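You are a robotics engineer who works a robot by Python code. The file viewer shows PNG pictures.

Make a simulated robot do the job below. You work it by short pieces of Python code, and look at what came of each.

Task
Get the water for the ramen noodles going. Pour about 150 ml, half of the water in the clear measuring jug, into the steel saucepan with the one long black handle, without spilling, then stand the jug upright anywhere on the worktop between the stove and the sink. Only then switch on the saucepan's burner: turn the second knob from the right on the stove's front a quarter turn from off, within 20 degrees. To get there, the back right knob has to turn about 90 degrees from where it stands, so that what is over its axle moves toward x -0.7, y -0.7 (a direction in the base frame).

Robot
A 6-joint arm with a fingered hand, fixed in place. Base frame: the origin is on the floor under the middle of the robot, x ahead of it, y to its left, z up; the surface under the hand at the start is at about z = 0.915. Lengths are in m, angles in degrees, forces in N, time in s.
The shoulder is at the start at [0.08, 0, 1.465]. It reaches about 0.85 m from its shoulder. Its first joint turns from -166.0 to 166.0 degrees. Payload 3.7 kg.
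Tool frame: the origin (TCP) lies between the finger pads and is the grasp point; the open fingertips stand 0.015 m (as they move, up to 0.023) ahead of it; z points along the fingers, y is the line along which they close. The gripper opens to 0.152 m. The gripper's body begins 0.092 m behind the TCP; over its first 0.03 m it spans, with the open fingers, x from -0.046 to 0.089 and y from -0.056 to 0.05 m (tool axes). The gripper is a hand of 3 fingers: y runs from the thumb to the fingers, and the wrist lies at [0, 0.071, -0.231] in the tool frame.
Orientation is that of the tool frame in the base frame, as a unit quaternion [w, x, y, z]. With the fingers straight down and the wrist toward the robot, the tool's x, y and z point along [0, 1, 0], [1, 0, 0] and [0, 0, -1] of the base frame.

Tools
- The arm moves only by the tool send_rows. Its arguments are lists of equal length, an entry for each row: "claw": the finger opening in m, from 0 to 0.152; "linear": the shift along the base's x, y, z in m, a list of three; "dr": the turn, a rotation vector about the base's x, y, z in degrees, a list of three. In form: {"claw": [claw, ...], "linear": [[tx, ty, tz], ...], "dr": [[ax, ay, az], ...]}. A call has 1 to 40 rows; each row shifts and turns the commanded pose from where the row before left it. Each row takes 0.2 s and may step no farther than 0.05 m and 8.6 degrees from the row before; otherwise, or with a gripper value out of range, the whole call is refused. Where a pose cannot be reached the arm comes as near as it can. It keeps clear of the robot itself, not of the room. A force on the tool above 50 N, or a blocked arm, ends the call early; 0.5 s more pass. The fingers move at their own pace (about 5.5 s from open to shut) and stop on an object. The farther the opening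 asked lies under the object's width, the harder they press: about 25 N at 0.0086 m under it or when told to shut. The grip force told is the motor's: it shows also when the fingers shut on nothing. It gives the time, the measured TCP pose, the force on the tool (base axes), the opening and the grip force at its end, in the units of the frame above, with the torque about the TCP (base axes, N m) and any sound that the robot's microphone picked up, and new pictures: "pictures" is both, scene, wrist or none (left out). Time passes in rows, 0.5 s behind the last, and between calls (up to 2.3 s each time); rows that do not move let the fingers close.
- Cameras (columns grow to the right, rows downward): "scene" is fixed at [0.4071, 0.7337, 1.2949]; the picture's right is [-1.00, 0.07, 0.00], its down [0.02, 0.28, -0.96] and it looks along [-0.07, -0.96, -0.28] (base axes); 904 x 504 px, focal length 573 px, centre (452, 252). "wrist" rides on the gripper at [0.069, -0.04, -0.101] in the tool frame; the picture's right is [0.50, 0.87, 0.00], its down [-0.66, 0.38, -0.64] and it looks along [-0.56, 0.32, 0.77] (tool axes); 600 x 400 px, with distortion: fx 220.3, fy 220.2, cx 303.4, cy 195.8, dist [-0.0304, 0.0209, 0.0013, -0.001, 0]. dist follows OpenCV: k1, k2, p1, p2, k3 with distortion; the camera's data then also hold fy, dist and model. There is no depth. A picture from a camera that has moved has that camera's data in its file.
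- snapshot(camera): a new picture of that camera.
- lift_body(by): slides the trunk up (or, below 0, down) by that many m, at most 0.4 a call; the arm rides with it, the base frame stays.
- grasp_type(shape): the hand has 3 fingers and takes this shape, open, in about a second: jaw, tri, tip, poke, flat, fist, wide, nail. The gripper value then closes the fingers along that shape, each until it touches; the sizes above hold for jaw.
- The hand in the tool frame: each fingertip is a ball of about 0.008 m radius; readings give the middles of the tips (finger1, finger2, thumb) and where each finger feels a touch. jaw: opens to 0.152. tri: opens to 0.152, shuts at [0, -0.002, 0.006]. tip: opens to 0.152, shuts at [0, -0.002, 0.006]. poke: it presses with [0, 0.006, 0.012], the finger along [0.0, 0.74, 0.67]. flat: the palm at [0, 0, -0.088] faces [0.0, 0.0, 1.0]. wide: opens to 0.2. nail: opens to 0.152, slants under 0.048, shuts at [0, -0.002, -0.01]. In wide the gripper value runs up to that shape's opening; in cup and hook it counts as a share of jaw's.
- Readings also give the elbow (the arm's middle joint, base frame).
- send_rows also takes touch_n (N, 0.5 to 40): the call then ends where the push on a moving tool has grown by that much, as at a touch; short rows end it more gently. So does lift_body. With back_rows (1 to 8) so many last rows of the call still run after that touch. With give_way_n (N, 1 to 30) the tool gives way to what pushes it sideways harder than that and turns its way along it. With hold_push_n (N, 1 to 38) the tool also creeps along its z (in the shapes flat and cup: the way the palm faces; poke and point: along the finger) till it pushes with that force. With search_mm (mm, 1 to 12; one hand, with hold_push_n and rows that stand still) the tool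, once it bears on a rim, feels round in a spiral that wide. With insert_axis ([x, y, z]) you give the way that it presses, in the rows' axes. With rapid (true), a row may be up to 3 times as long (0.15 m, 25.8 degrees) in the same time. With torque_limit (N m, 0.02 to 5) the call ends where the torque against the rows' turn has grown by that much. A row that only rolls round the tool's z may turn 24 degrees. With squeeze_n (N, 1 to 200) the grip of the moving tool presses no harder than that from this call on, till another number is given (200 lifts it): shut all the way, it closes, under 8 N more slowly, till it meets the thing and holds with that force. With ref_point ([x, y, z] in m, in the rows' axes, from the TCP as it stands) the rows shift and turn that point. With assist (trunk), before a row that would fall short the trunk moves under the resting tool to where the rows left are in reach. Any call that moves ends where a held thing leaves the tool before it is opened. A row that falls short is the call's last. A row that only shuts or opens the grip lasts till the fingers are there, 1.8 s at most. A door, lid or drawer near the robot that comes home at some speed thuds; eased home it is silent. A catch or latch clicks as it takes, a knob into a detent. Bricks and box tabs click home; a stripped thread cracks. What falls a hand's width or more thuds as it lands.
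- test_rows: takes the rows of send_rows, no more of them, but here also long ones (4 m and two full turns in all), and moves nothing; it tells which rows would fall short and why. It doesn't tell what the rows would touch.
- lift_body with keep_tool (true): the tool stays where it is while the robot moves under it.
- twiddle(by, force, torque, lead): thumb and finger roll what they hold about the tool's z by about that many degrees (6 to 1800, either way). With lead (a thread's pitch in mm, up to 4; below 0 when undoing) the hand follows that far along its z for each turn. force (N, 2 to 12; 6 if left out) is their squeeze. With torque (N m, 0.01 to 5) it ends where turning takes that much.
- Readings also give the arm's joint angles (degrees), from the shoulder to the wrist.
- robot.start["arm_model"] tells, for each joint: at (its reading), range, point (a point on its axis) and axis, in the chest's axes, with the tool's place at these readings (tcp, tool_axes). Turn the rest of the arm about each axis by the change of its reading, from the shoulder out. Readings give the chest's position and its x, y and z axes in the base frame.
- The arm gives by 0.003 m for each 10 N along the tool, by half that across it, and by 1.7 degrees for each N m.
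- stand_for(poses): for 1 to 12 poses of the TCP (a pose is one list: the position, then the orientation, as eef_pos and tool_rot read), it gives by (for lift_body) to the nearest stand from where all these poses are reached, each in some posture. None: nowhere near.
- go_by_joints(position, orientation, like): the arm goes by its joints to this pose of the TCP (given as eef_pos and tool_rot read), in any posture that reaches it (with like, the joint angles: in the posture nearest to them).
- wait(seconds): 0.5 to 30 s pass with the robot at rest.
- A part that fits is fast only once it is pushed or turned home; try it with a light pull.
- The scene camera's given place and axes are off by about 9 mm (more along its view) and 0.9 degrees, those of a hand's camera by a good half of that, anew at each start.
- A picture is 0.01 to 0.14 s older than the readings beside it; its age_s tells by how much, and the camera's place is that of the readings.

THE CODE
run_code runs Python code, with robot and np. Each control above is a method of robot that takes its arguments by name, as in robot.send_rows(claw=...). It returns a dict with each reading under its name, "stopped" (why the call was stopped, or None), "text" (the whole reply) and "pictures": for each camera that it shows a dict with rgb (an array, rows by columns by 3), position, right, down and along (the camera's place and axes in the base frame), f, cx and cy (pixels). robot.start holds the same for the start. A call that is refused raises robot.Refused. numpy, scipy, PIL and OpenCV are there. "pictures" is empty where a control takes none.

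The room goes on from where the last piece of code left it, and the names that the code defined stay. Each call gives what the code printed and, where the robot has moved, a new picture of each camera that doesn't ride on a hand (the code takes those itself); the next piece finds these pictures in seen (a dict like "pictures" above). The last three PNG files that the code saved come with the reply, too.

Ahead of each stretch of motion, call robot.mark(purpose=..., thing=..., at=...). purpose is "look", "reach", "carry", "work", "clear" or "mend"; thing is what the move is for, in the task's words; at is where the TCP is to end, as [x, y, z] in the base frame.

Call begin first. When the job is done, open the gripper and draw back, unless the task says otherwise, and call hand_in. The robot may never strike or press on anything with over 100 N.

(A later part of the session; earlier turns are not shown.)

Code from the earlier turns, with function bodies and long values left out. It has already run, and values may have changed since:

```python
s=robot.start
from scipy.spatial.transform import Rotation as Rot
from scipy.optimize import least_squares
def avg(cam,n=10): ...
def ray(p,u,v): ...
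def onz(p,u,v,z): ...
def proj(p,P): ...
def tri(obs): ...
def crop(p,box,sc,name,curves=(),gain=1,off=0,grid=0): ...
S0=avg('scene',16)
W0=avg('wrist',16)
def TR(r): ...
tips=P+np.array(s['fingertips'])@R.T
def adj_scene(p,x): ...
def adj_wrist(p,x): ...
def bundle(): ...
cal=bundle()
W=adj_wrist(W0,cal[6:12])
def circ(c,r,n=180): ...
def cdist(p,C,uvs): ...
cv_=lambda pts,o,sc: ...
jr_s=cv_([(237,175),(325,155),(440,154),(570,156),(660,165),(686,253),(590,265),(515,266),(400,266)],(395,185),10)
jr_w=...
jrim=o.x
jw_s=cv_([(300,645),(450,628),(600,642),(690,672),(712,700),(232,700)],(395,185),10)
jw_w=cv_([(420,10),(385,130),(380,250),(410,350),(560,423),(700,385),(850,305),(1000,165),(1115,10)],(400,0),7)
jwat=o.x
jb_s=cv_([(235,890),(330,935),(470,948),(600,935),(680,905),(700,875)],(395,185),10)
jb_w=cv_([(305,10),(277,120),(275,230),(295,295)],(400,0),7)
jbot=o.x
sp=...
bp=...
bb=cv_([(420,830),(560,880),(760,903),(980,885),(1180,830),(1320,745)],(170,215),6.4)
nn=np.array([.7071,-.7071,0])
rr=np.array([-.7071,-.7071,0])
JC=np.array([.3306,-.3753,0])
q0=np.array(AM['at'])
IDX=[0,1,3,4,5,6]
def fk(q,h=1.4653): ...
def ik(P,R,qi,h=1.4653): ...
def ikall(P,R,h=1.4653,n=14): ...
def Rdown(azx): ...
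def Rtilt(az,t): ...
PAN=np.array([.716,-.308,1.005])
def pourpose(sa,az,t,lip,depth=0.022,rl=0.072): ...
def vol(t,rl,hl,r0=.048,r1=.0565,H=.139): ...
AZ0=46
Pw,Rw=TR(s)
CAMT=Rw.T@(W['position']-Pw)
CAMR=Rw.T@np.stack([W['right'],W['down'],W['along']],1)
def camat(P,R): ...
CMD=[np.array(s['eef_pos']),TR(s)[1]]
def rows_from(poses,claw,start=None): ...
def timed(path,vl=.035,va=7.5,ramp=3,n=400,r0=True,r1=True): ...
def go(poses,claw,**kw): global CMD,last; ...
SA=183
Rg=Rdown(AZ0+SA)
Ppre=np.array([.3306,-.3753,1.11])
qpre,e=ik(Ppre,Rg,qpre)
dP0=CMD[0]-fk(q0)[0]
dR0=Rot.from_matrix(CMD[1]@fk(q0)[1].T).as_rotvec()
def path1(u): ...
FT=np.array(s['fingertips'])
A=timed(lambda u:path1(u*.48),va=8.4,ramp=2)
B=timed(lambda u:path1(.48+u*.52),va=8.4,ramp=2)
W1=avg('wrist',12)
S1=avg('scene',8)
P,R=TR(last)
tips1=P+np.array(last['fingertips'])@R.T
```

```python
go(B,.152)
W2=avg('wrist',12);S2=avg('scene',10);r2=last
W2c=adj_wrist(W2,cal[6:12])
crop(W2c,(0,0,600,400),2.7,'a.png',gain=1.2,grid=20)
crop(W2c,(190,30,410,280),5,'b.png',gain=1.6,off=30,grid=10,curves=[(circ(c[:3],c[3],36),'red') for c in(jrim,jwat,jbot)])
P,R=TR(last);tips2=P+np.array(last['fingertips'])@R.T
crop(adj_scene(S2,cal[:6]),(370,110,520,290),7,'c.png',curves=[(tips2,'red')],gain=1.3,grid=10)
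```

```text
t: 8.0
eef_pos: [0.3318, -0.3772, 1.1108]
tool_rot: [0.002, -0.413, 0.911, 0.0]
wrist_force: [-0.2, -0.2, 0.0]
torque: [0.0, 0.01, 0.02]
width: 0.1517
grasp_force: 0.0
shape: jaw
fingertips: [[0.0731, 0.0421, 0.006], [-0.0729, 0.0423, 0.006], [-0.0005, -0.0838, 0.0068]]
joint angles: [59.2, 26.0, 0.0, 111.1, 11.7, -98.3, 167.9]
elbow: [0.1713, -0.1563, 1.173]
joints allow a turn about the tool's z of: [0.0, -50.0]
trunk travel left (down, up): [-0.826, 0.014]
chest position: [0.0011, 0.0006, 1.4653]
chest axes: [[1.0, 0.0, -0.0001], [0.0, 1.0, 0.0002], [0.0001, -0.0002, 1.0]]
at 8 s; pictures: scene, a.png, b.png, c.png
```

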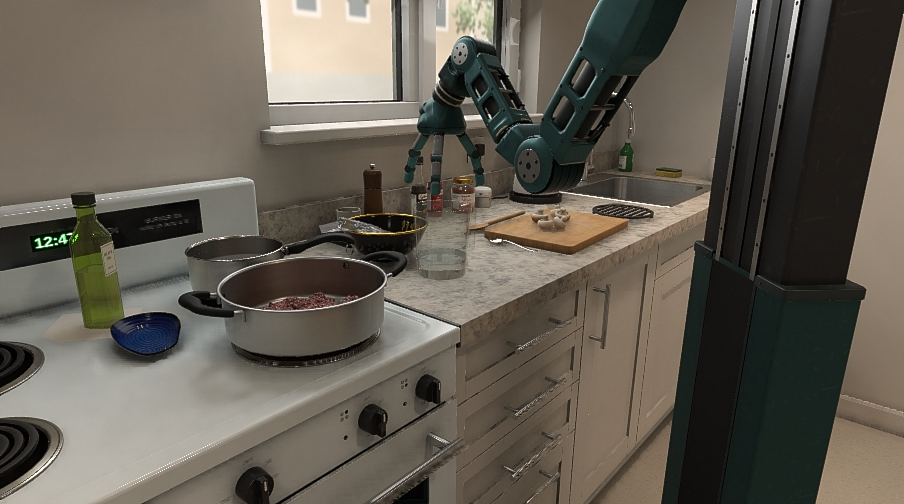

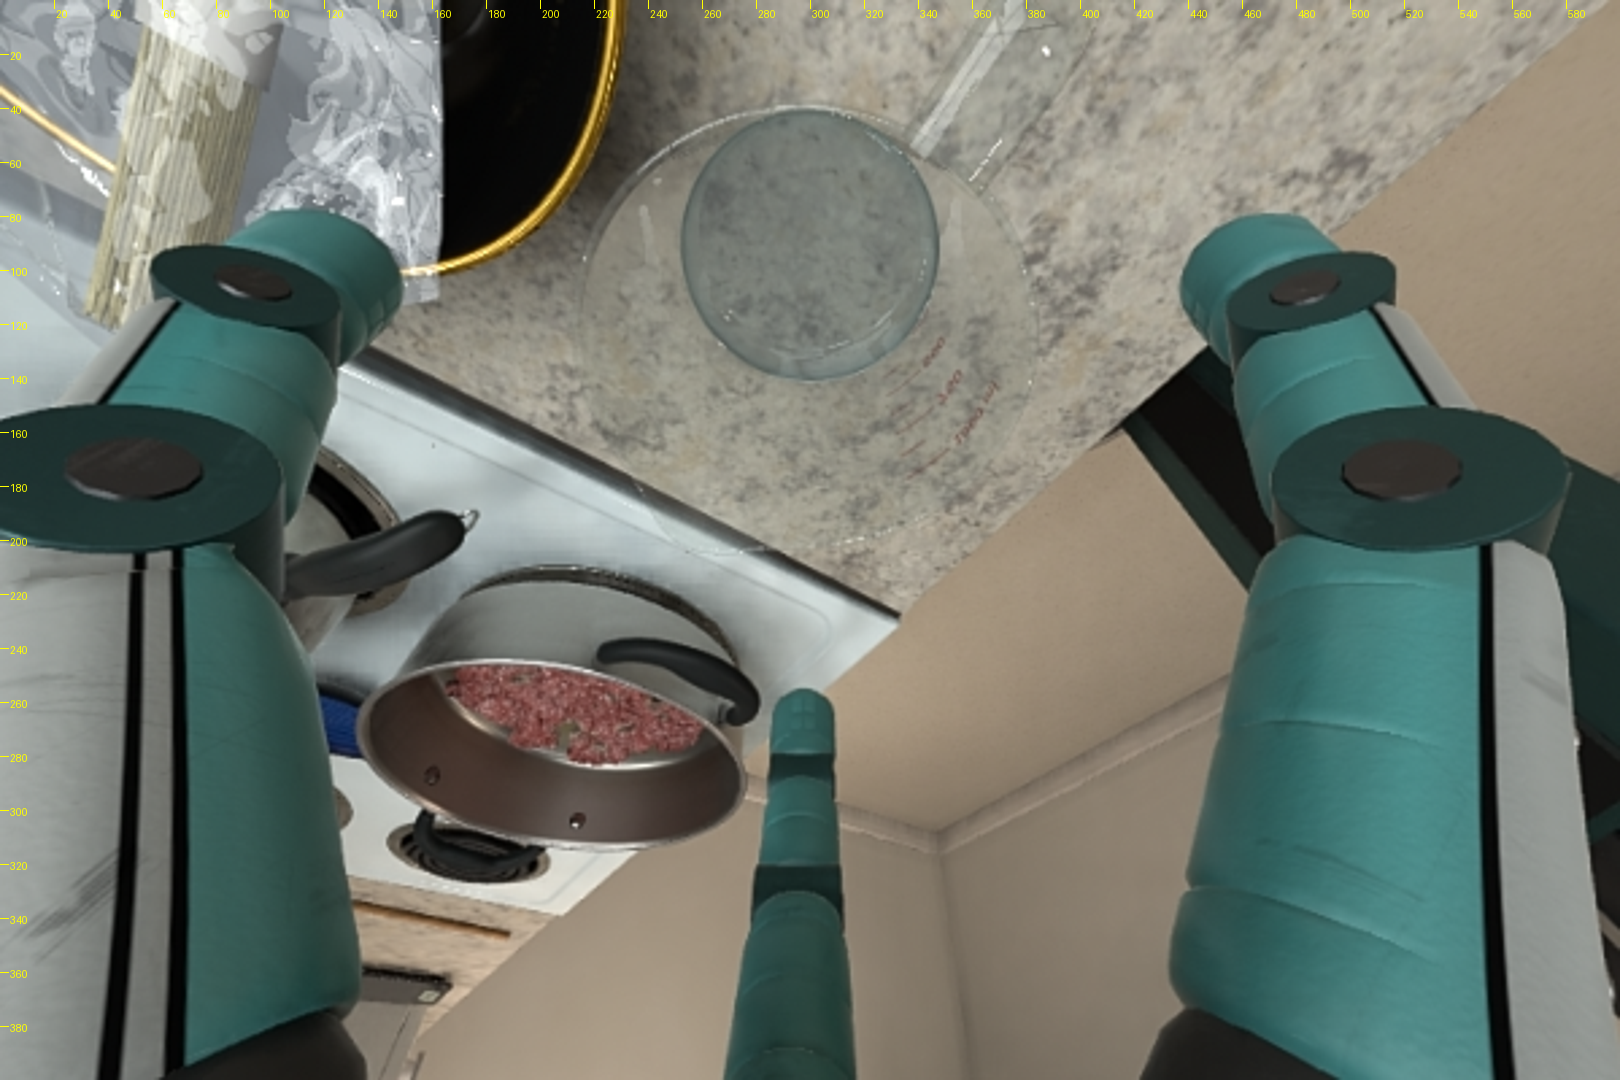

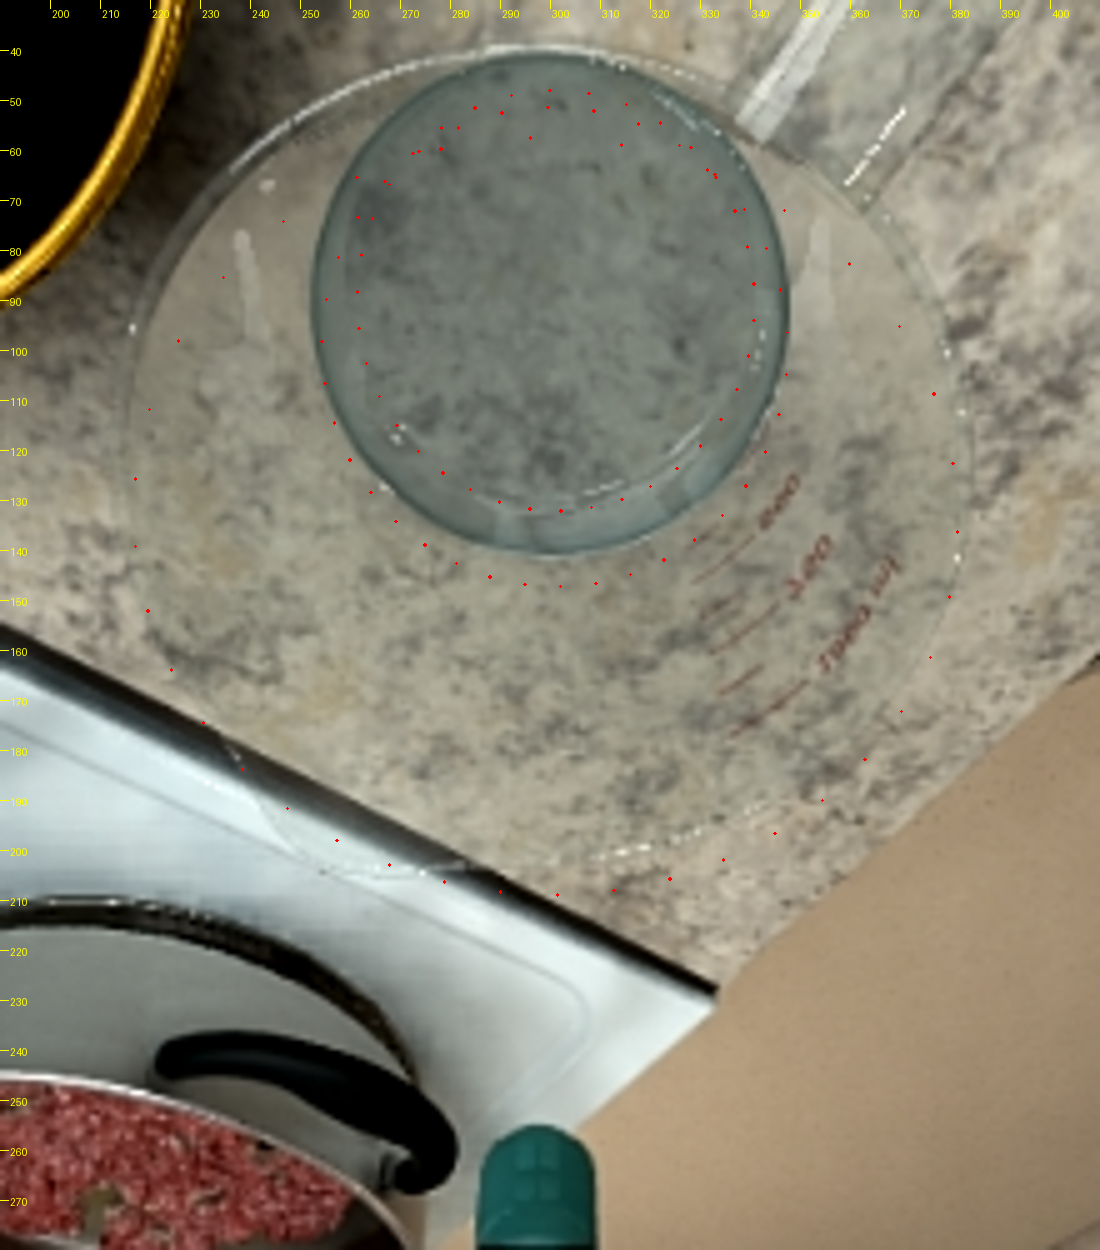

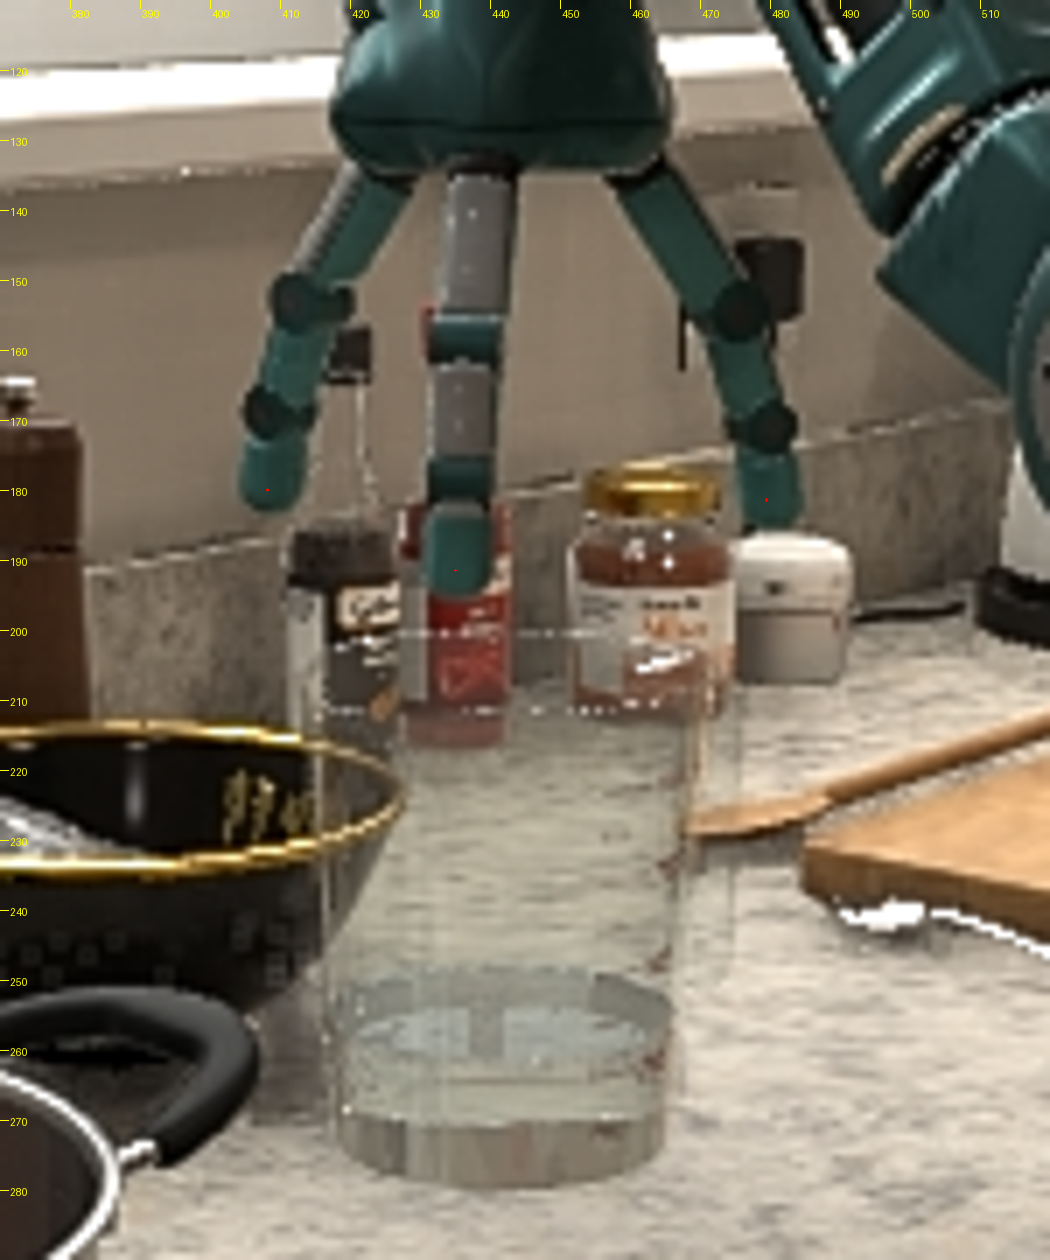

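```python
known=[(tips[0],(489.5,146.3)),(tips[1],(480.4,139.6)),(tips[2],(539.9,143.1)),(tips1[2],(477.6,161.8)),
 (tips2[0],(480,181.8)),(tips2[1],(435.3,191)),(tips2[2],(408.7,179))]
feats=[[('s',372.6,165.4),(W0,410.7,296.3)],[('s',435.1,157.3),(W0,267,316.7)],[('s',463.4,179.7),(W0,225.2,280.4)],
[('s',524.5,212.2),(W0,158.1,211.9),(W1,258.1,68.1)],[('s',484.9,231),(W0,278.5,148.9)],[('s',538.1,250.7),(W0,249.6,20.4)],
[('s',479.3,150),(W0,162.2,336.3),(W1,383.3,48.9)],[(W0,113,198.5),(W1,250.4,101.5)],[('s',461,325.5),(W2,333.6,227.4)],[('s',349.6,248.8),(W2,174,191.5)],
[('s',467.5,163),(W0,189.3,318.9),(W1,379.6,18.5)],[('s',467.5,138),(W0,174.8,359.3),(W1,408.1,43.7)]]
circs=[(jrim,[('s',jr_s),(W0,jr_w[:-1]),(W2,cv_([(240,163),(300,112),(400,64),(520,48),(620,58),(700,84),(887,218),(946,350),(962,412),(957,558),(760,805),(700,831),(630,851),(232,748),(132,328)],(190,30),5))]),
(jwat,[('s',jw_s),(W0,jw_w),(W2,cv_([(312,300),(345,170),(430,80),(550,52),(700,112),(770,210),(789,310),(760,430),(670,525),(550,557),(440,530),(350,440)],(190,30),5))]),
(jbot,[('s',jb_s),(W0,jb_w)]),
(np.array([.45,-.52,.99,.09]),[('s',cv_([(60,493),(150,477),(280,471),(390,483),(463,520),(410,556),(300,574),(180,575)],(340,125),5.3)),(W0,cv_([(1180,345),(1135,400),(1110,475),(1130,535),(1200,565),(1250,563),(1400,243),(1470,255),(1520,300),(1524,350)],(0,0),2.7)),(W2,cv_([(615,20),(605,100),(572,180),(510,240),(440,268),(20,105),(100,160)],(0,0),2.7))]),
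(np.array([.56,-.119,1.0,.124]),[('s',bp),(W2,cv_([(362,725),(385,685),(460,662),(560,664),(640,687),(710,730),(742,785),(715,825),(640,845),(560,843),(460,820),(390,780)],(0,0),2.7))])]
def bundle2():
    X0=[tri([(S0 if isinstance(c,str) else c,u,v) for c,u,v in f])[0] for f in feats];nf=len(feats)
    def res(x):
        S=adj_scene(S0,x[:6]);r=[x[:3]/0.006,x[3:6]/np.radians(.55),x[6:9]/0.003,x[9:12]/np.radians(.35)]
        cam=lambda c:S if isinstance(c,str) else adj_wrist(c,x[6:12])
        for P_,uv in known:r.append((proj(S,P_)[0]-uv)/0.6)
        for i,f in enumerate(feats):
            X=x[12+3*i:15+3*i]
            for c,u,v in f:r.append((proj(cam(c),X)[0]-[u,v])/0.8)
        for j,(_,obs) in enumerate(circs):
            c=x[12+3*nf+4*j:16+3*nf+4*j]
            for cc,uv in obs:r.append(cdist(cam(cc),circ(c[:3],c[3],90),uv)/0.9)
        return np.concatenate(r)
    o=least_squares(res,np.r_[cal[:6],np.zeros(6),np.concatenate(X0),np.concatenate([c for c,_ in circs])],x_scale=0.01,loss='soft_l1',max_nfev=25)
    print('scene',o.x[:3],np.degrees(o.x[3:6]),'wrist',o.x[6:9],np.degrees(o.x[9:12]));print(np.round(o.fun,1));print(o.x[12:12+3*nf].reshape(-1,3));print(o.x[12+3*nf:].reshape(-1,4))
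    return o.x
cal=bundle2()
```

```text
scene [-0.0002  0.004  -0.0025] [ 0.0738  0.2339 -0.5884] wrist [0.0038 0.0011 0.0109] [ 0.0238  0.129  -0.0314]
[-0.   0.7 -0.4  0.1  0.4 -1.1  1.3  0.4  3.6  0.1  0.4 -0.1  0.4  0.   0.2  0.7  0.   0.1  0.8 -1.7 -0.3 -0.7  0.3  0.7 -0.1  1.7 -0.1 -0.2 -0.
 -0.1 -0.1 -0.2 -0.1 -0.1  0.   0.   0.   0.   0.2 -0.5 -0.3  0.3 -0.6 -0.5  0.2  0.1  0.1  0.1 -0.1  0.  -0.  -0.  -0.3  0.3  0.   0.3 -0.2  0.1
  0.  -0.1  0.1  0.  -0.6  0.   0.7 -0.   2.3  1.1 -0.8  0.4 -0.8  0.3 -0.   0.2 -0.2  0.3 -0.3 -0.6 -0.1 -0.3 -0.1 -0.1 -0.3  0.3 -0.4 -0.2  0.
  0.3  0.  -0.4 -0.3 -0.  -0.1  0.1  0.   0.1 -0.2 -0.7  0.2  0.2 -0.6  0.3  0.8  0.  -0.1 -0.5  1.1 -0.6 -0.1  0.7 -0.2 -0.5 -0.4  2.4 -0.3  0.
 -0.1 -0.4 -0.4 -0.1 -1.4 -0.1 -0.2 -0.4  0.3 -0.2 -1.   0.4  0.4 -0.3 -0.4  0.2  1.   0.2 -0.2 -0.  -0.   0.2  0.2  0.1  0.5 -0.2  0.1 -0.  -0.1
 -0.  -0.  -0.2  0.3 -0.1 -0.1 -0.   0.3  0.1  0.2 -0.1 -0.2  0.2  0.  -0.4  0.3  0.2 -0.3 -0.1 -0.1 -0.2  0.5 -1.1 -0.8  0.3 -0.8  0.6  1.1  0.
 -0.2  0.5  0.1 -0.  -0.5 -0.4 -0.   0.3  0.  -1.   0.7  0.6 -0.1 -0.1 -0.4  0.2 -0.2 -0.2  0.7  0.   0.4 -0.3 -1.5 -0.3  0.8 -0.  -0.4  0.4  0.6]
[[ 0.482  -0.7157  1.0967]
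 [ 0.3134 -0.9206  1.091 ]
 [ 0.2253 -0.9683  1.0172]
 [ 0.0403 -0.9415  0.9218]
 [ 0.2008 -0.6663  0.934 ]
 [ 0.0941 -0.5317  0.9185]
 [ 0.1528 -1.1681  1.0828]
 [-0.0406 -0.9337  0.9304]
 [ 0.3182 -0.1187  0.916 ]
 [ 0.506  -0.3107  0.993 ]
 [ 0.1953 -1.1496  1.0427]
 [ 0.1954 -1.1434  1.1268]]
[[ 0.3312 -0.38    1.0605  0.0586]
 [ 0.3313 -0.3796  0.9595  0.0504]
 [ 0.3312 -0.38    0.9214  0.0484]
 [ 0.4489 -0.5077  0.9961  0.0949]
 [ 0.5592 -0.1048  1.0047  0.1222]]
at 8 s; pictures: none, as the robot has not moved
```

```python
S=adj_scene(S0,cal[:6]);W=adj_wrist(W0,cal[6:12]);W2c=adj_wrist(W2,cal[6:12])
CAMT=Rw.T@(W['position']-Pw);CAMR=Rw.T@np.stack([W['right'],W['down'],W['along']],1)
JC=np.array([.3312,-.380,0])
for n,uv,z in[('h1',(737,122),1.052),('h2',(862,212),1.052),('h1b',(812,5),1.052),('h2b',(1000,50),1.052),('sp0',(240,765),1.0605),('sp1',(285,845),1.0605),('sp',(322,872),1.0605),('sp2',(390,877),1.0605),('sp3',(480,865),1.0605)]:
    X=onz(W2c,190+uv[0]/5,30+uv[1]/5,z)-JC;print(n,X,round(np.hypot(*X[:2]),4),round(np.degrees(np.arctan2(X[1],X[0])),1))
d=ray(W2c,312/2.7,652/2.7);o2=W2c['position']
for z in(.995,1.0,1.005,1.01,1.015,1.02):
    c0=onz(S,234,248,z)
    c=least_squares(lambda x:cdist(S,circ([x[0],x[1],z],x[2]),sp),[c0[0],c0[1],.08],x_scale=.01).x
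    dd=d[:2]/np.linalg.norm(d[:2]);e=c[:2]-o2[:2]
    base=[np.hypot(*(onz(W2c,u/2.7,v/2.7,.934)[:2]-c[:2])) for u,v in[(312,493),(335,515),(352,540)]]
    ring=[np.hypot(*(onz(W2c,u/2.7,v/2.7,.917)[:2]-c[:2])) for u,v in[(322,450),(375,487),(398,520),(405,585),(385,603),(352,614)]]
    print(z,c,'n',round(c[:2]@nn[:2],3),'r',round(c[:2]@rr[:2],3),'tangent',round(abs(dd[0]*e[1]-dd[1]*e[0]),4),np.array(base),np.array(ring))
c=least_squares(lambda x:cdist(S,circ([.5592,-.1048,x[0]],x[1]),bb),[.93,.11],x_scale=.01).x;print('pot base',c)
def onplane(p,u,v,nv,d0):
    d=ray(p,u,v);o=p['position'];return o+d*(d0-o@nv)/(d@nv)
for n,uv in dict(p1=(188,279),p2=(0,323),p3=(130,292)).items():
    X=onz(S,*uv,.916);print(n,X,X@nn,X@rr)
for n,uv in dict(top=(253,181),low=(258,234),topb=(240,177)).items():
    X=onplane(S,*uv,rr,-.147);print(n,X,X@nn)
for n,uv in dict(a=(1572,530),b=(1618,515)).items():
    X=onz(W,uv[0]/2.7,uv[1]/2.7,.916);print(n,X,X@nn,X@rr)
for n,uv in dict(e1=(345,365),e2=(895,622),f1=(830,690),f2=(565,912),c1=(1200,350),c2=(1590,15)).items():
    X=onz(W2c,uv[0]/2.7,uv[1]/2.7,.916);print(n,X,X@nn,X@rr)
```

```text
h1 [-0.0333 -0.0452  1.052 ] 0.0561 -126.4
h2 [-0.0475 -0.0328  1.052 ] 0.0577 -145.4
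h1b [-0.0426 -0.0548  1.052 ] 0.0694 -127.9
h2b [-0.0634 -0.0465  1.052 ] 0.0786 -143.7
sp0 [0.0558 0.0274 1.0605] 0.0622 26.1
sp1 [0.0547 0.0452 1.0605] 0.071 39.6
sp [0.0506 0.0525 1.0605] 0.0729 46.1
sp2 [0.0391 0.0559 1.0605] 0.0683 55.0
sp3 [0.0228 0.0562 1.0605] 0.0607 68.0
0.995 [ 0.7248 -0.3342  0.0856] n 0.749 r -0.276 tangent 0.1208 [0.0918 0.0994 0.1063] [0.096  0.1149 0.1237 0.139  0.1403 0.1391]
1.0 [ 0.7195 -0.3162  0.0841] n 0.732 r -0.285 tangent 0.1027 [0.0827 0.0876 0.0919] [0.0903 0.1047 0.1103 0.1209 0.1215 0.1206]
1.005 [ 0.7141 -0.2982  0.0827] n 0.716 r -0.294 tangent 0.0845 [0.0772 0.0786 0.0794] [0.0883 0.097  0.0987 0.103  0.1028 0.1023]
1.01 [ 0.7088 -0.2802  0.0813] n 0.699 r -0.303 tangent 0.0664 [0.076  0.0734 0.0697] [0.0902 0.0926 0.0895 0.0856 0.084  0.0842]
1.015 [ 0.7034 -0.2621  0.0798] n 0.683 r -0.312 tangent 0.0483 [0.0795 0.0728 0.0641] [0.0959 0.0919 0.0836 0.0689 0.0653 0.0666]
1.02 [ 0.6981 -0.2441  0.0784] n 0.666 r -0.321 tangent 0.0302 [0.0869 0.0769 0.0639] [0.1047 0.095  0.0817 0.0536 0.0466 0.0497]
pot base [0.9354 0.1157]
p1 [ 0.8399 -0.3899  0.916 ] 0.8695937010299394 -0.3181561213172724
p2 [ 1.0661 -0.1859  0.916 ] 0.8852351052724686 -0.6223869766665554
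p3 [ 0.9214 -0.3209  0.916 ] 0.8783798779142282 -0.4246128683220755
top [ 0.7283 -0.5204  1.0912] 0.8829445434215935
low [ 0.7282 -0.5203  0.9734] 0.8828467615394393
topb [ 0.7647 -0.5568  1.0945] 0.9344928905486738
a [ 0.8    -0.4581  0.916 ] 0.8896496271447344 -0.2417475781406585
b [ 0.8089 -0.436   0.916 ] 0.8802200508752642 -0.26367089185202564
e1 [ 0.5811 -0.366   0.916 ] 0.6696519624767068 -0.15210359881697147
e2 [ 0.3243 -0.1109  0.916 ] 0.30774773515387577 -0.15088544617802255
f1 [ 0.3864 -0.0368  0.916 ] 0.2992193946427929 -0.2471738958837508
f2 [0.8532 0.4202 0.916 ] 0.306172358706941 -0.9004646754621601
c1 [ 0.1477 -0.2892  0.916 ] 0.30893299879951414 0.09999138471637463
c2 [ 0.0434 -0.3932  0.916 ] 0.30871436629473653 0.24731235727582157
at 8 s; pictures: none, as the robot has not moved
```

```python
PAN=np.array([.7135,-.297,1.0055]);ZG=1.029;DEP=1.0605-ZG
for uv in[(262,130),(275,135),(275,144)]:
    for n_ in(.89,.95):
        X=onplane(S,*uv,nn,n_);print(uv,n_,X,X@rr)
print('packet',tri([(S,320,226),(W2c,75/2.7,295/2.7)]))
Pg=np.array([.3312,-.380,ZG])
hd=np.array([np.cos(np.radians(226)),np.sin(np.radians(226)),0])
JW=np.vstack([circ([JC[0],JC[1],z],.052+(.060-.052)*(z-.915)/.1455,36) for z in np.linspace(.915,1.0605,10)]+[[JC+hd*.102+[0,0,z] for z in np.linspace(.945,1.055,6)],[JC-hd*.073+[0,0,1.0605]]])
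JT=(JW-Pg)@Rg;LIP=JT[-1]
FG=np.array([[r*np.cos(a),r*np.sin(a),z] for a in np.radians([30,150,270]) for r,z in[(.077,.012),(.08,-.02),(.084,-.05),(.055,-.095)]])
def dcyl(X,c,r,zt):
    a=np.hypot(*(X[:,:2]-c).T)-r;b=X[:,2]-zt;return np.where((a>0)&(b>0),np.hypot(a,b),np.maximum(a,b)).min()
def dbox(X,lo,hi):
    Y=np.stack([X@nn,X@rr,X[:,2]],1);e=np.maximum(np.array(lo)-Y,Y-np.array(hi));return np.where(e.max(1)>0,np.linalg.norm(np.maximum(e,0),axis=1),e.max(1)).min()
def clear(P,R):
    X=P+np.vstack([JT,FG])@R.T
    return dict(pan=dcyl(X,PAN[:2],.084,1.007),hdl=min(dcyl(X,np.array([x,-.307]),.015,z) for x,z in zip(np.linspace(.5,.63,8),[1.02,1.03,1.032,1.03,1.025,1.018,1.012,1.008])),panel=dbox(X,[.872,-.9,.9],[.96,-.145,1.097]),sill=dbox(X,[.88,-.15,1.13],[1,1,1.19]),
      bowl=min(dcyl(X,np.array([.449,-.508]),.097,1.0),dcyl(X,np.array([.51,-.46]),.075,1.02)),pot=min(dcyl(X,np.array([.559,-.105]),.124,1.007),dcyl(X,np.array([.445,-.2]),.05,1.015)))
for az in(85,95,105,115):
  for t in(55,64,74):
    P,R=pourpose(SA,az,t,PAN+[-.015,-.008,.075],DEP,.073)
    out=[]
    for h in(1.465,1.40,1.33):
        q,e=ik(P,R,[20,55,35,0,-25,110][:2]+[0]+[35,0,-25,110],h);out.append((np.round(q[IDX]).astype(int).tolist(),round(e,3)))
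    print(az,t,{k:round(float(v),3) for k,v in clear(P,R).items() if v<.06},out)
```

```text
(262, 130) 0.89 [ 0.7072 -0.5514  1.1964] -0.11019208135557967
(262, 130) 0.95 [ 0.7233 -0.6202  1.1913] -0.07286511717281337
(275, 135) 0.89 [ 0.6853 -0.5733  1.1839] -0.07921986148830323
(275, 135) 0.95 [ 0.7002 -0.6433  1.1782] -0.04023935117955687
(275, 144) 0.89 [ 0.6867 -0.572   1.1645] -0.08106142715465707
(275, 144) 0.95 [ 0.7016 -0.6419  1.1577] -0.04217923442813077
packet (array([ 0.5748, -0.4285,  1.0061]), [np.float64(0.006688288896006861), np.float64(0.006688288896006633)])
85 55 {'pan': 0.037, 'panel': 0.015, 'sill': 0.045, 'bowl': 0.056} [([19, 62, 20, -50, -32, 172], np.float64(0.012)), ([18, 65, 27, -43, -41, 162], np.float64(0.0)), ([18, 65, 40, -34, -53, 150], np.float64(0.0))]
85 64 {'pan': 0.052, 'panel': 0.015, 'sill': 0.034} [([16, 57, 28, -58, -35, 172], np.float64(0.016)), ([15, 63, 26, -57, -41, 169], np.float64(0.0)), ([15, 62, 42, -45, -51, 153], np.float64(0.0))]
85 74 {'panel': 0.023, 'sill': 0.039} [([14, 52, 34, -66, -36, 172], np.float64(0.025)), ([13, 58, 31, -68, -41, 172], np.float64(0.005)), ([13, 60, 42, -58, -48, 158], np.float64(0.0))]
95 55 {'pan': 0.036, 'panel': -0.001, 'sill': 0.021} [([20, 64, 15, -44, -24, 163], np.float64(0.0)), ([20, 58, 43, -25, -42, 140], np.float64(0.0)), ([20, 61, 51, -21, -53, 134], np.float64(0.0))]
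95 64 {'pan': 0.051, 'panel': 0.001, 'sill': 0.028} [([17, 58, 24, -59, -26, 170], np.float64(0.0)), ([17, 54, 46, -37, -39, 145], np.float64(0.0)), ([17, 57, 55, -30, -49, 135], np.float64(0.0))]
95 74 {'panel': 0.01, 'sill': 0.039} [([15, 51, 33, -69, -28, 172], np.float64(0.007)), ([15, 51, 46, -53, -35, 153], np.float64(0.0)), ([15, 53, 57, -42, -44, 138], np.float64(0.0))]
105 55 {'pan': 0.035, 'panel': -0.013, 'sill': 0.031} [([22, 54, 35, -12, -28, 126], np.float64(0.0)), ([22, 54, 50, -9, -42, 122], np.float64(0.0)), ([22, 58, 57, -7, -53, 120], np.float64(0.0))]
105 64 {'pan': 0.05, 'panel': -0.006, 'sill': 0.029} [([20, 49, 41, -27, -25, 134], np.float64(0.0)), ([20, 49, 55, -18, -38, 124], np.float64(0.0)), ([20, 53, 63, -14, -49, 119], np.float64(0.0))]
105 74 {'panel': 0.002, 'sill': 0.039} [([18, 46, 42, -51, -20, 152], np.float64(0.0)), ([18, 45, 58, -31, -31, 129], np.float64(0.0)), ([18, 48, 67, -23, -42, 120], np.float64(0.0))]
115 55 {'pan': 0.033, 'panel': -0.017, 'sill': 0.053} [([24, 52, 41, 10, -31, 101], np.float64(0.0)), ([24, 52, 54, 7, -44, 104], np.float64(0.0)), ([24, 56, 61, 6, -55, 106], np.float64(0.0))]
115 64 {'pan': 0.049, 'panel': -0.01, 'sill': 0.039} [([23, 46, 48, 2, -26, 103], np.float64(0.0)), ([23, 47, 61, 2, -39, 104], np.float64(0.0)), ([23, 51, 68, 1, -50, 104], np.float64(0.0))]
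115 74 {'panel': 0.001, 'sill': 0.041} [([21, 41, 51, -10, -17, 108], np.float64(0.0)), ([21, 42, 65, -6, -31, 104], np.float64(0.0)), ([21, 45, 73, -4, -43, 102], np.float64(0.0))]
at 8 s; pictures: none, as the robot has not moved
```

```python
from scipy.interpolate import PchipInterpolator
def clear(P,R):
    X=P+np.vstack([JT,FG])@R.T
    return dict(pan=dcyl(X,PAN[:2],.084,1.007),hdl=min(dcyl(X,np.array([x,-.307]),.015,z) for x,z in zip(np.linspace(.5,.63,8),[1.02,1.03,1.032,1.03,1.025,1.018,1.012,1.008])),panel=dbox(X,[.872,-.9,.9],[.96,-.145,1.097]),sill=dbox(X,[.88,-.12,1.155],[1,1,1.2]),
      bowl=min(dcyl(X,np.array([.449,-.508]),.097,1.0),dcyl(X,np.array([.51,-.45]),.08,1.02)),pot=min(dcyl(X,np.array([.559,-.105]),.124,1.007),dcyl(X,np.array([.455,-.205]),.045,1.015)))
def wp_path(wps):
    wps=np.array(wps,float);d=np.r_[0,np.cumsum(np.linalg.norm(np.diff(wps*[1,1,1,.002,.002],axis=0),axis=1))];f=PchipInterpolator(d/d[-1],wps)
    def path(u):
        w=f(u);return w[:3],Rtilt(w[3],w[4])@Rdown(w[3]+SA)
    return path
def check(poses,q,h):
    for P,R in poses:
        q,e=ik(P,R,q,h);print(P,np.round(q[IDX]).astype(int),round(e,3),'elbow',np.round(fk(q,h)[2][3],2),{k:round(float(v),3) for k,v in clear(P,R).items() if v<.055})
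    return q
AZ=83;LP=PAN+[-.021,-.004,0]
Pp,Rp=pourpose(SA,AZ,54,LP+[0,0,.075],DEP,.073);print(Pp)
wps=[[*Pg,46,0],[.331,-.38,1.075,50,0],[.365,-.372,1.15,58,3],[.45,-.36,1.19,68,16],[.57,-.357,1.185,78,37],[*Pp,AZ,54]]
pa=wp_path(wps)
q=check([pa(u) for u in np.linspace(0,1,16)],qpre,1.384)
q=check([pourpose(SA,AZ,t,LP+[0,0,h_],DEP,.073) for t,h_ in[(60,.06),(65,.052),(70,.045),(76,.04),(80,.04)]],q,1.384)
```

```text
[ 0.6842 -0.3689  1.121 ]
[ 0.3312 -0.38    1.029 ] [ 60  26 110  12 -98 167] 0.0 elbow [ 0.17 -0.16  1.09] {'bowl': 0.017}
[ 0.331 -0.38   1.062] [  60   30  112   14 -104  166] 0.0 elbow [ 0.18 -0.17  1.11] {'bowl': 0.022}
[ 0.3337 -0.3793  1.094 ] [  60   34  113   16 -110  166] 0.0 elbow [ 0.19 -0.19  1.12] {'bowl': 0.023}
[ 0.3474 -0.3759  1.1261] [  58   39  113   17 -114  166] 0.0 elbow [ 0.21 -0.2   1.14] {'bowl': 0.021}
[ 0.3656 -0.3719  1.1507] [  55   42  112   16 -115  165] 0.006 elbow [ 0.23 -0.21  1.16] {'bowl': 0.037}
[ 0.3892 -0.3675  1.1691] [  51   45  110   13 -115  162] 0.008 elbow [ 0.25 -0.21  1.17] {'bowl': 0.038}
[ 0.4193 -0.3629  1.1839] [  46   48  108    7 -115  158] 0.004 elbow [ 0.28 -0.2   1.18] {'bowl': 0.047}
[ 0.4502 -0.36    1.19  ] [  41   50  104    2 -113  154] 0.0 elbow [ 0.3  -0.18  1.19] {'bowl': 0.05}
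[ 0.4805 -0.3588  1.1896] [  36   51  100   -3 -108  150] 0.0 elbow [ 0.31 -0.17  1.19] {'hdl': 0.054, 'bowl': 0.047}
[ 0.5119 -0.3578  1.1886] [  32   51   96   -8 -101  147] 0.0 elbow [ 0.33 -0.15  1.2 ] {'hdl': 0.053, 'bowl': 0.044}
[ 0.5433 -0.3572  1.1869] [ 28  51  90 -12 -95 144] 0.0 elbow [ 0.34 -0.13  1.2 ] {'bowl': 0.043}
[ 0.5733 -0.357   1.1847] [ 25  52  84 -17 -88 143] 0.0 elbow [ 0.35 -0.12  1.2 ] {'bowl': 0.043}
[ 0.6021 -0.3581  1.1771] [ 22  53  77 -20 -80 143] 0.0 elbow [ 0.35 -0.11  1.21] {'bowl': 0.04}
[ 0.6302 -0.3607  1.1626] [ 20  55  68 -24 -71 145] 0.0 elbow [ 0.36 -0.1   1.21] {'bowl': 0.035}
[ 0.6576 -0.3644  1.1432] [ 19  57  55 -30 -61 149] 0.0 elbow [ 0.37 -0.1   1.23] {'pan': 0.051, 'panel': 0.05, 'bowl': 0.033}
[ 0.6842 -0.3689  1.121 ] [ 18  63  35 -39 -48 159] 0.0 elbow [ 0.39 -0.1   1.26] {'pan': 0.034, 'panel': 0.026, 'bowl': 0.041}
[ 0.6847 -0.3643  1.113 ] [ 16  62  31 -50 -44 166] 0.0 elbow [ 0.39 -0.09  1.25] {'pan': 0.031, 'hdl': 0.047, 'panel': 0.026, 'bowl': 0.041}
[ 0.6853 -0.36    1.1103] [ 15  61  28 -60 -43 172] 0.001 elbow [ 0.39 -0.08  1.25] {'pan': 0.033, 'hdl': 0.044, 'panel': 0.026, 'bowl': 0.043}
[ 0.6858 -0.3552  1.1083] [ 14  58  31 -64 -43 172] 0.006 elbow [ 0.38 -0.07  1.23] {'pan': 0.033, 'hdl': 0.041, 'panel': 0.028, 'bowl': 0.047}
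[ 0.6866 -0.3489  1.1087] [ 13  55  35 -69 -42 172] 0.013 elbow [ 0.37 -0.06  1.22] {'pan': 0.036, 'hdl': 0.041, 'panel': 0.03, 'bowl': 0.053}
[ 0.6872 -0.3444  1.1119] [ 12  53  36 -73 -42 172] 0.017 elbow [ 0.37 -0.06  1.21] {'pan': 0.039, 'hdl': 0.041, 'panel': 0.032}
at 8 s; pictures: none, as the robot has not moved
```

```python
SA=184;Rg=Rdown(46+SA);JT=(JW-Pg)@Rg;LIP=JT[-1]
AZ=85
Pp,Rp=pourpose(SA,AZ,52,LP+[0,0,.08+.09],DEP,.073);print(Pp)
wps=[[*Pg,46,0],[.332,-.378,1.075,50,0],[.37,-.368,1.145,58,4],[.46,-.355,1.195,68,18],[.57,-.355,1.21,78,36],[*Pp,AZ,52]]
pa=wp_path(wps)
q=check([pa(u) for u in np.linspace(0,1,14)],qpre,1.415)
q=check([pourpose(SA,AZ,t,LP+[0,0,h_],DEP,.073) for t,h_ in[(52,.08),(60,.06),(65,.052),(70,.045),(76,.04),(80,.04)]],q,1.325)
print(robot.wait(seconds=0.5)['text'] if False else '')
def linefit(obs):
    def res(x):
        C=np.array([nn*x[0]+rr*t+[0,0,x[1]] for t in(0,1.)]);r=[]
        for p,u,v in obs:
            m=np.cross(ray(p,u,v),rr);r.append((C[0]-p['position'])@m/np.linalg.norm(m))
        return r
    o=least_squares(res,[.9,1.17]);return o.x,o.fun
W1c=adj_wrist(W1,cal[6:12])
print('sill end',tri([(S,553,118),(W1c,1008/2.7,352/2.7)]),tri([(S,553,118),(W1c,1008/2.7,352/2.7)])[0]@nn)
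```

```text
[ 0.6864 -0.3705  1.2136]
[ 0.3312 -0.38    1.029 ] [ 60  23 107  13 -92 165] 0.0 elbow [ 0.17 -0.14  1.12] {'bowl': 0.017}
[ 0.3317 -0.3786  1.0658] [  60   27  110   15 -100  164] 0.0 elbow [ 0.17 -0.16  1.13] {'bowl': 0.023}
[ 0.3385 -0.3755  1.1003] [  59   31  112   16 -106  164] 0.0 elbow [ 0.19 -0.18  1.14] {'bowl': 0.023}
[ 0.3588 -0.3704  1.1323] [  56   36  112   15 -110  163] 0.0 elbow [ 0.21 -0.19  1.16] {'bowl': 0.024}
[ 0.382  -0.3655  1.156 ] [  52   40  111   13 -112  162] 0.0 elbow [ 0.23 -0.19  1.17] {'bowl': 0.031}
[ 0.4117 -0.3598  1.1759] [  46   43  109    8 -112  159] 0.0 elbow [ 0.26 -0.19  1.19] {'bowl': 0.041}
[ 0.4448 -0.3556  1.1906] [  41   46  106    2 -110  155] 0.0 elbow [ 0.28 -0.17  1.2 ] {'bowl': 0.052}
[ 0.4776 -0.355   1.1987] [  36   47  101   -3 -106  151] 0.0 elbow [ 0.3  -0.16  1.21] {}
[ 0.5116 -0.355   1.2044] [  32   49   96   -8 -100  147] 0.0 elbow [ 0.32 -0.15  1.22] {}
[ 0.5465 -0.355   1.2084] [ 28  51  90 -12 -94 144] 0.0 elbow [ 0.33 -0.13  1.23] {}
[ 0.5813 -0.3552  1.2106] [ 24  53  82 -16 -86 143] 0.0 elbow [ 0.35 -0.12  1.24] {}
[ 0.6161 -0.3582  1.2121] [ 22  55  73 -20 -78 142] 0.0 elbow [ 0.36 -0.11  1.25] {}
[ 0.6511 -0.3637  1.2132] [ 20  59  62 -23 -69 142] 0.0 elbow [ 0.37 -0.11  1.27] {}
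[ 0.6864 -0.3705  1.2136] [ 19  65  45 -29 -57 146] 0.0 elbow [ 0.39 -0.1   1.3 ] {'panel': 0.049, 'sill': 0.048}
[ 0.6864 -0.3705  1.1236] [ 19  65  45 -29 -57 146] 0.0 elbow [ 0.39 -0.1   1.21] {'pan': 0.034, 'panel': 0.022, 'sill': 0.05, 'bowl': 0.045}
[ 0.6869 -0.3645  1.113 ] [ 16  61  46 -39 -53 149] 0.0 elbow [ 0.38 -0.09  1.19] {'pan': 0.031, 'hdl': 0.048, 'panel': 0.022, 'bowl': 0.046}
[ 0.6873 -0.3602  1.1103] [ 15  59  45 -46 -51 152] 0.0 elbow [ 0.38 -0.08  1.18] {'pan': 0.032, 'hdl': 0.045, 'panel': 0.023, 'bowl': 0.048}
[ 0.6877 -0.3554  1.1083] [ 14  58  43 -53 -48 156] 0.0 elbow [ 0.38 -0.07  1.17] {'pan': 0.033, 'hdl': 0.043, 'panel': 0.024, 'bowl': 0.051}
[ 0.6883 -0.349   1.1087] [ 12  57  41 -63 -46 162] 0.0 elbow [ 0.38 -0.06  1.17] {'pan': 0.037, 'hdl': 0.041, 'panel': 0.027}
[ 0.6887 -0.3445  1.1119] [ 12  57  38 -70 -45 165] 0.0 elbow [ 0.38 -0.06  1.17] {'pan': 0.039, 'hdl': 0.042, 'panel': 0.029}

sill end (array([-0.1597, -1.4316,  1.1792]), [np.float64(0.006420190222860727), np.float64(0.0064201902228605305)]) 0.8993348511384907
at 8 s; pictures: none, as the robot has not moved
```

```python
from scipy.spatial.transform import Slerp
def line(a,b):
    sl=Slerp([0,1],Rot.from_matrix([a[1],b[1]]))
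    return lambda u:(a[0]+(b[0]-a[0])*u,sl(np.clip(u,0,1)).as_matrix())
robot.mark(purpose='reach',thing='clear measuring jug',at=Pg.tolist())
last=robot.lift_body(by=-0.05);print(last['text'])
CMD=list(TR(last))
if not last['stopped'] and np.linalg.norm(last['wrist_force'])<1.5:
    D=timed(line(CMD,(Pg,Rg)),vl=.012,ramp=1)
    go(D,np.linspace(.15,.134,len(D)))
    if np.linalg.norm(last['wrist_force'])<1.5:
        go([(Pg,Rg)]*2,.10)
W3=adj_wrist(avg('wrist',8),cal[6:12]);S3=adj_scene(avg('scene',8),cal[:6]);r3=last
crop(W3,(0,0,600,400),2.4,'a.png',gain=1.2,grid=20)
crop(S3,(370,130,520,290),7,'c.png',gain=1.3,grid=10)
```

```text
t: 9.2
eef_pos: [0.3314, -0.3765, 1.0605]
tool_rot: [0.001, -0.413, 0.911, -0.001]
wrist_force: [0.1, -0.5, 0.4]
torque: [0.0, -0.01, -0.01]
width: 0.1517
grasp_force: 0.1
shape: jaw
fingertips: [[0.0731, 0.0421, 0.006], [-0.0729, 0.0423, 0.006], [-0.0005, -0.0838, 0.0068]]
joint angles: [59.2, 26.0, 0.0, 111.1, 11.7, -98.3, 167.8]
elbow: [0.1741, -0.1555, 1.1242]
trunk travel left (down, up): [-0.776, 0.064]
chest position: [0.0002, -0.0005, 1.4159]
chest axes: [[1.0, 0.0, 0.0], [0.0, 1.0, 0.0001], [0.0, -0.0001, 1.0]]
t: 10.4
eef_pos: [0.3284, -0.3795, 1.0295]
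tool_rot: [0.0, -0.423, 0.906, 0.001]
wrist_force: [0.3, 0.7, -0.1]
torque: [-0.01, -0.05, 0.0]
width: 0.1356
grasp_force: 0.0
shape: jaw
fingertips: [[0.0652, 0.038, 0.0064], [-0.0648, 0.0379, 0.0072], [0.0002, -0.0752, 0.0073]]
joint angles: [59.9, 23.3, 0.0, 107.7, 12.7, -92.8, 165.2]
elbow: [0.1632, -0.1435, 1.117]
joints allow a turn about the tool's z of: [0.0, -60.0]
trunk travel left (down, up): [-0.776, 0.064]
chest position: [0.0001, -0.0005, 1.4159]
chest axes: [[1.0, 0.0, 0.0001], [0.0, 1.0, 0.0001], [-0.0001, -0.0001, 1.0]]
t: 11.5
eef_pos: [0.3302, -0.3788, 1.03]
tool_rot: [0.0, -0.423, 0.906, 0.001]
wrist_force: [0.2, 0.0, 0.2]
mean force: [0.28, 0.2, 0.13]
torque: [-0.01, 0.04, 0.01]
width: 0.1096
grasp_force: 25.2
shape: jaw
fingertips: [[0.0527, 0.0313, 0.0073], [-0.0547, 0.0319, 0.0061], [0.0, -0.0613, 0.0058]]
touch: [[0.0497, 0.0277, 0.0061], [-0.0516, 0.0288, 0.0063], [0.0014, -0.0577, 0.0058]]
joint angles: [59.8, 23.3, 0.0, 107.7, 12.7, -92.8, 165.2]
elbow: [0.1641, -0.1453, 1.1179]
joints allow a turn about the tool's z of: [0.0, -60.0]
trunk travel left (down, up): [-0.776, 0.064]
chest position: [0.0003, -0.0003, 1.4159]
chest axes: [[1.0, 0.0, -0.0001], [0.0, 1.0, 0.0], [0.0001, 0.0, 1.0]]
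at 12 s; pictures: scene, a.png, c.png
```

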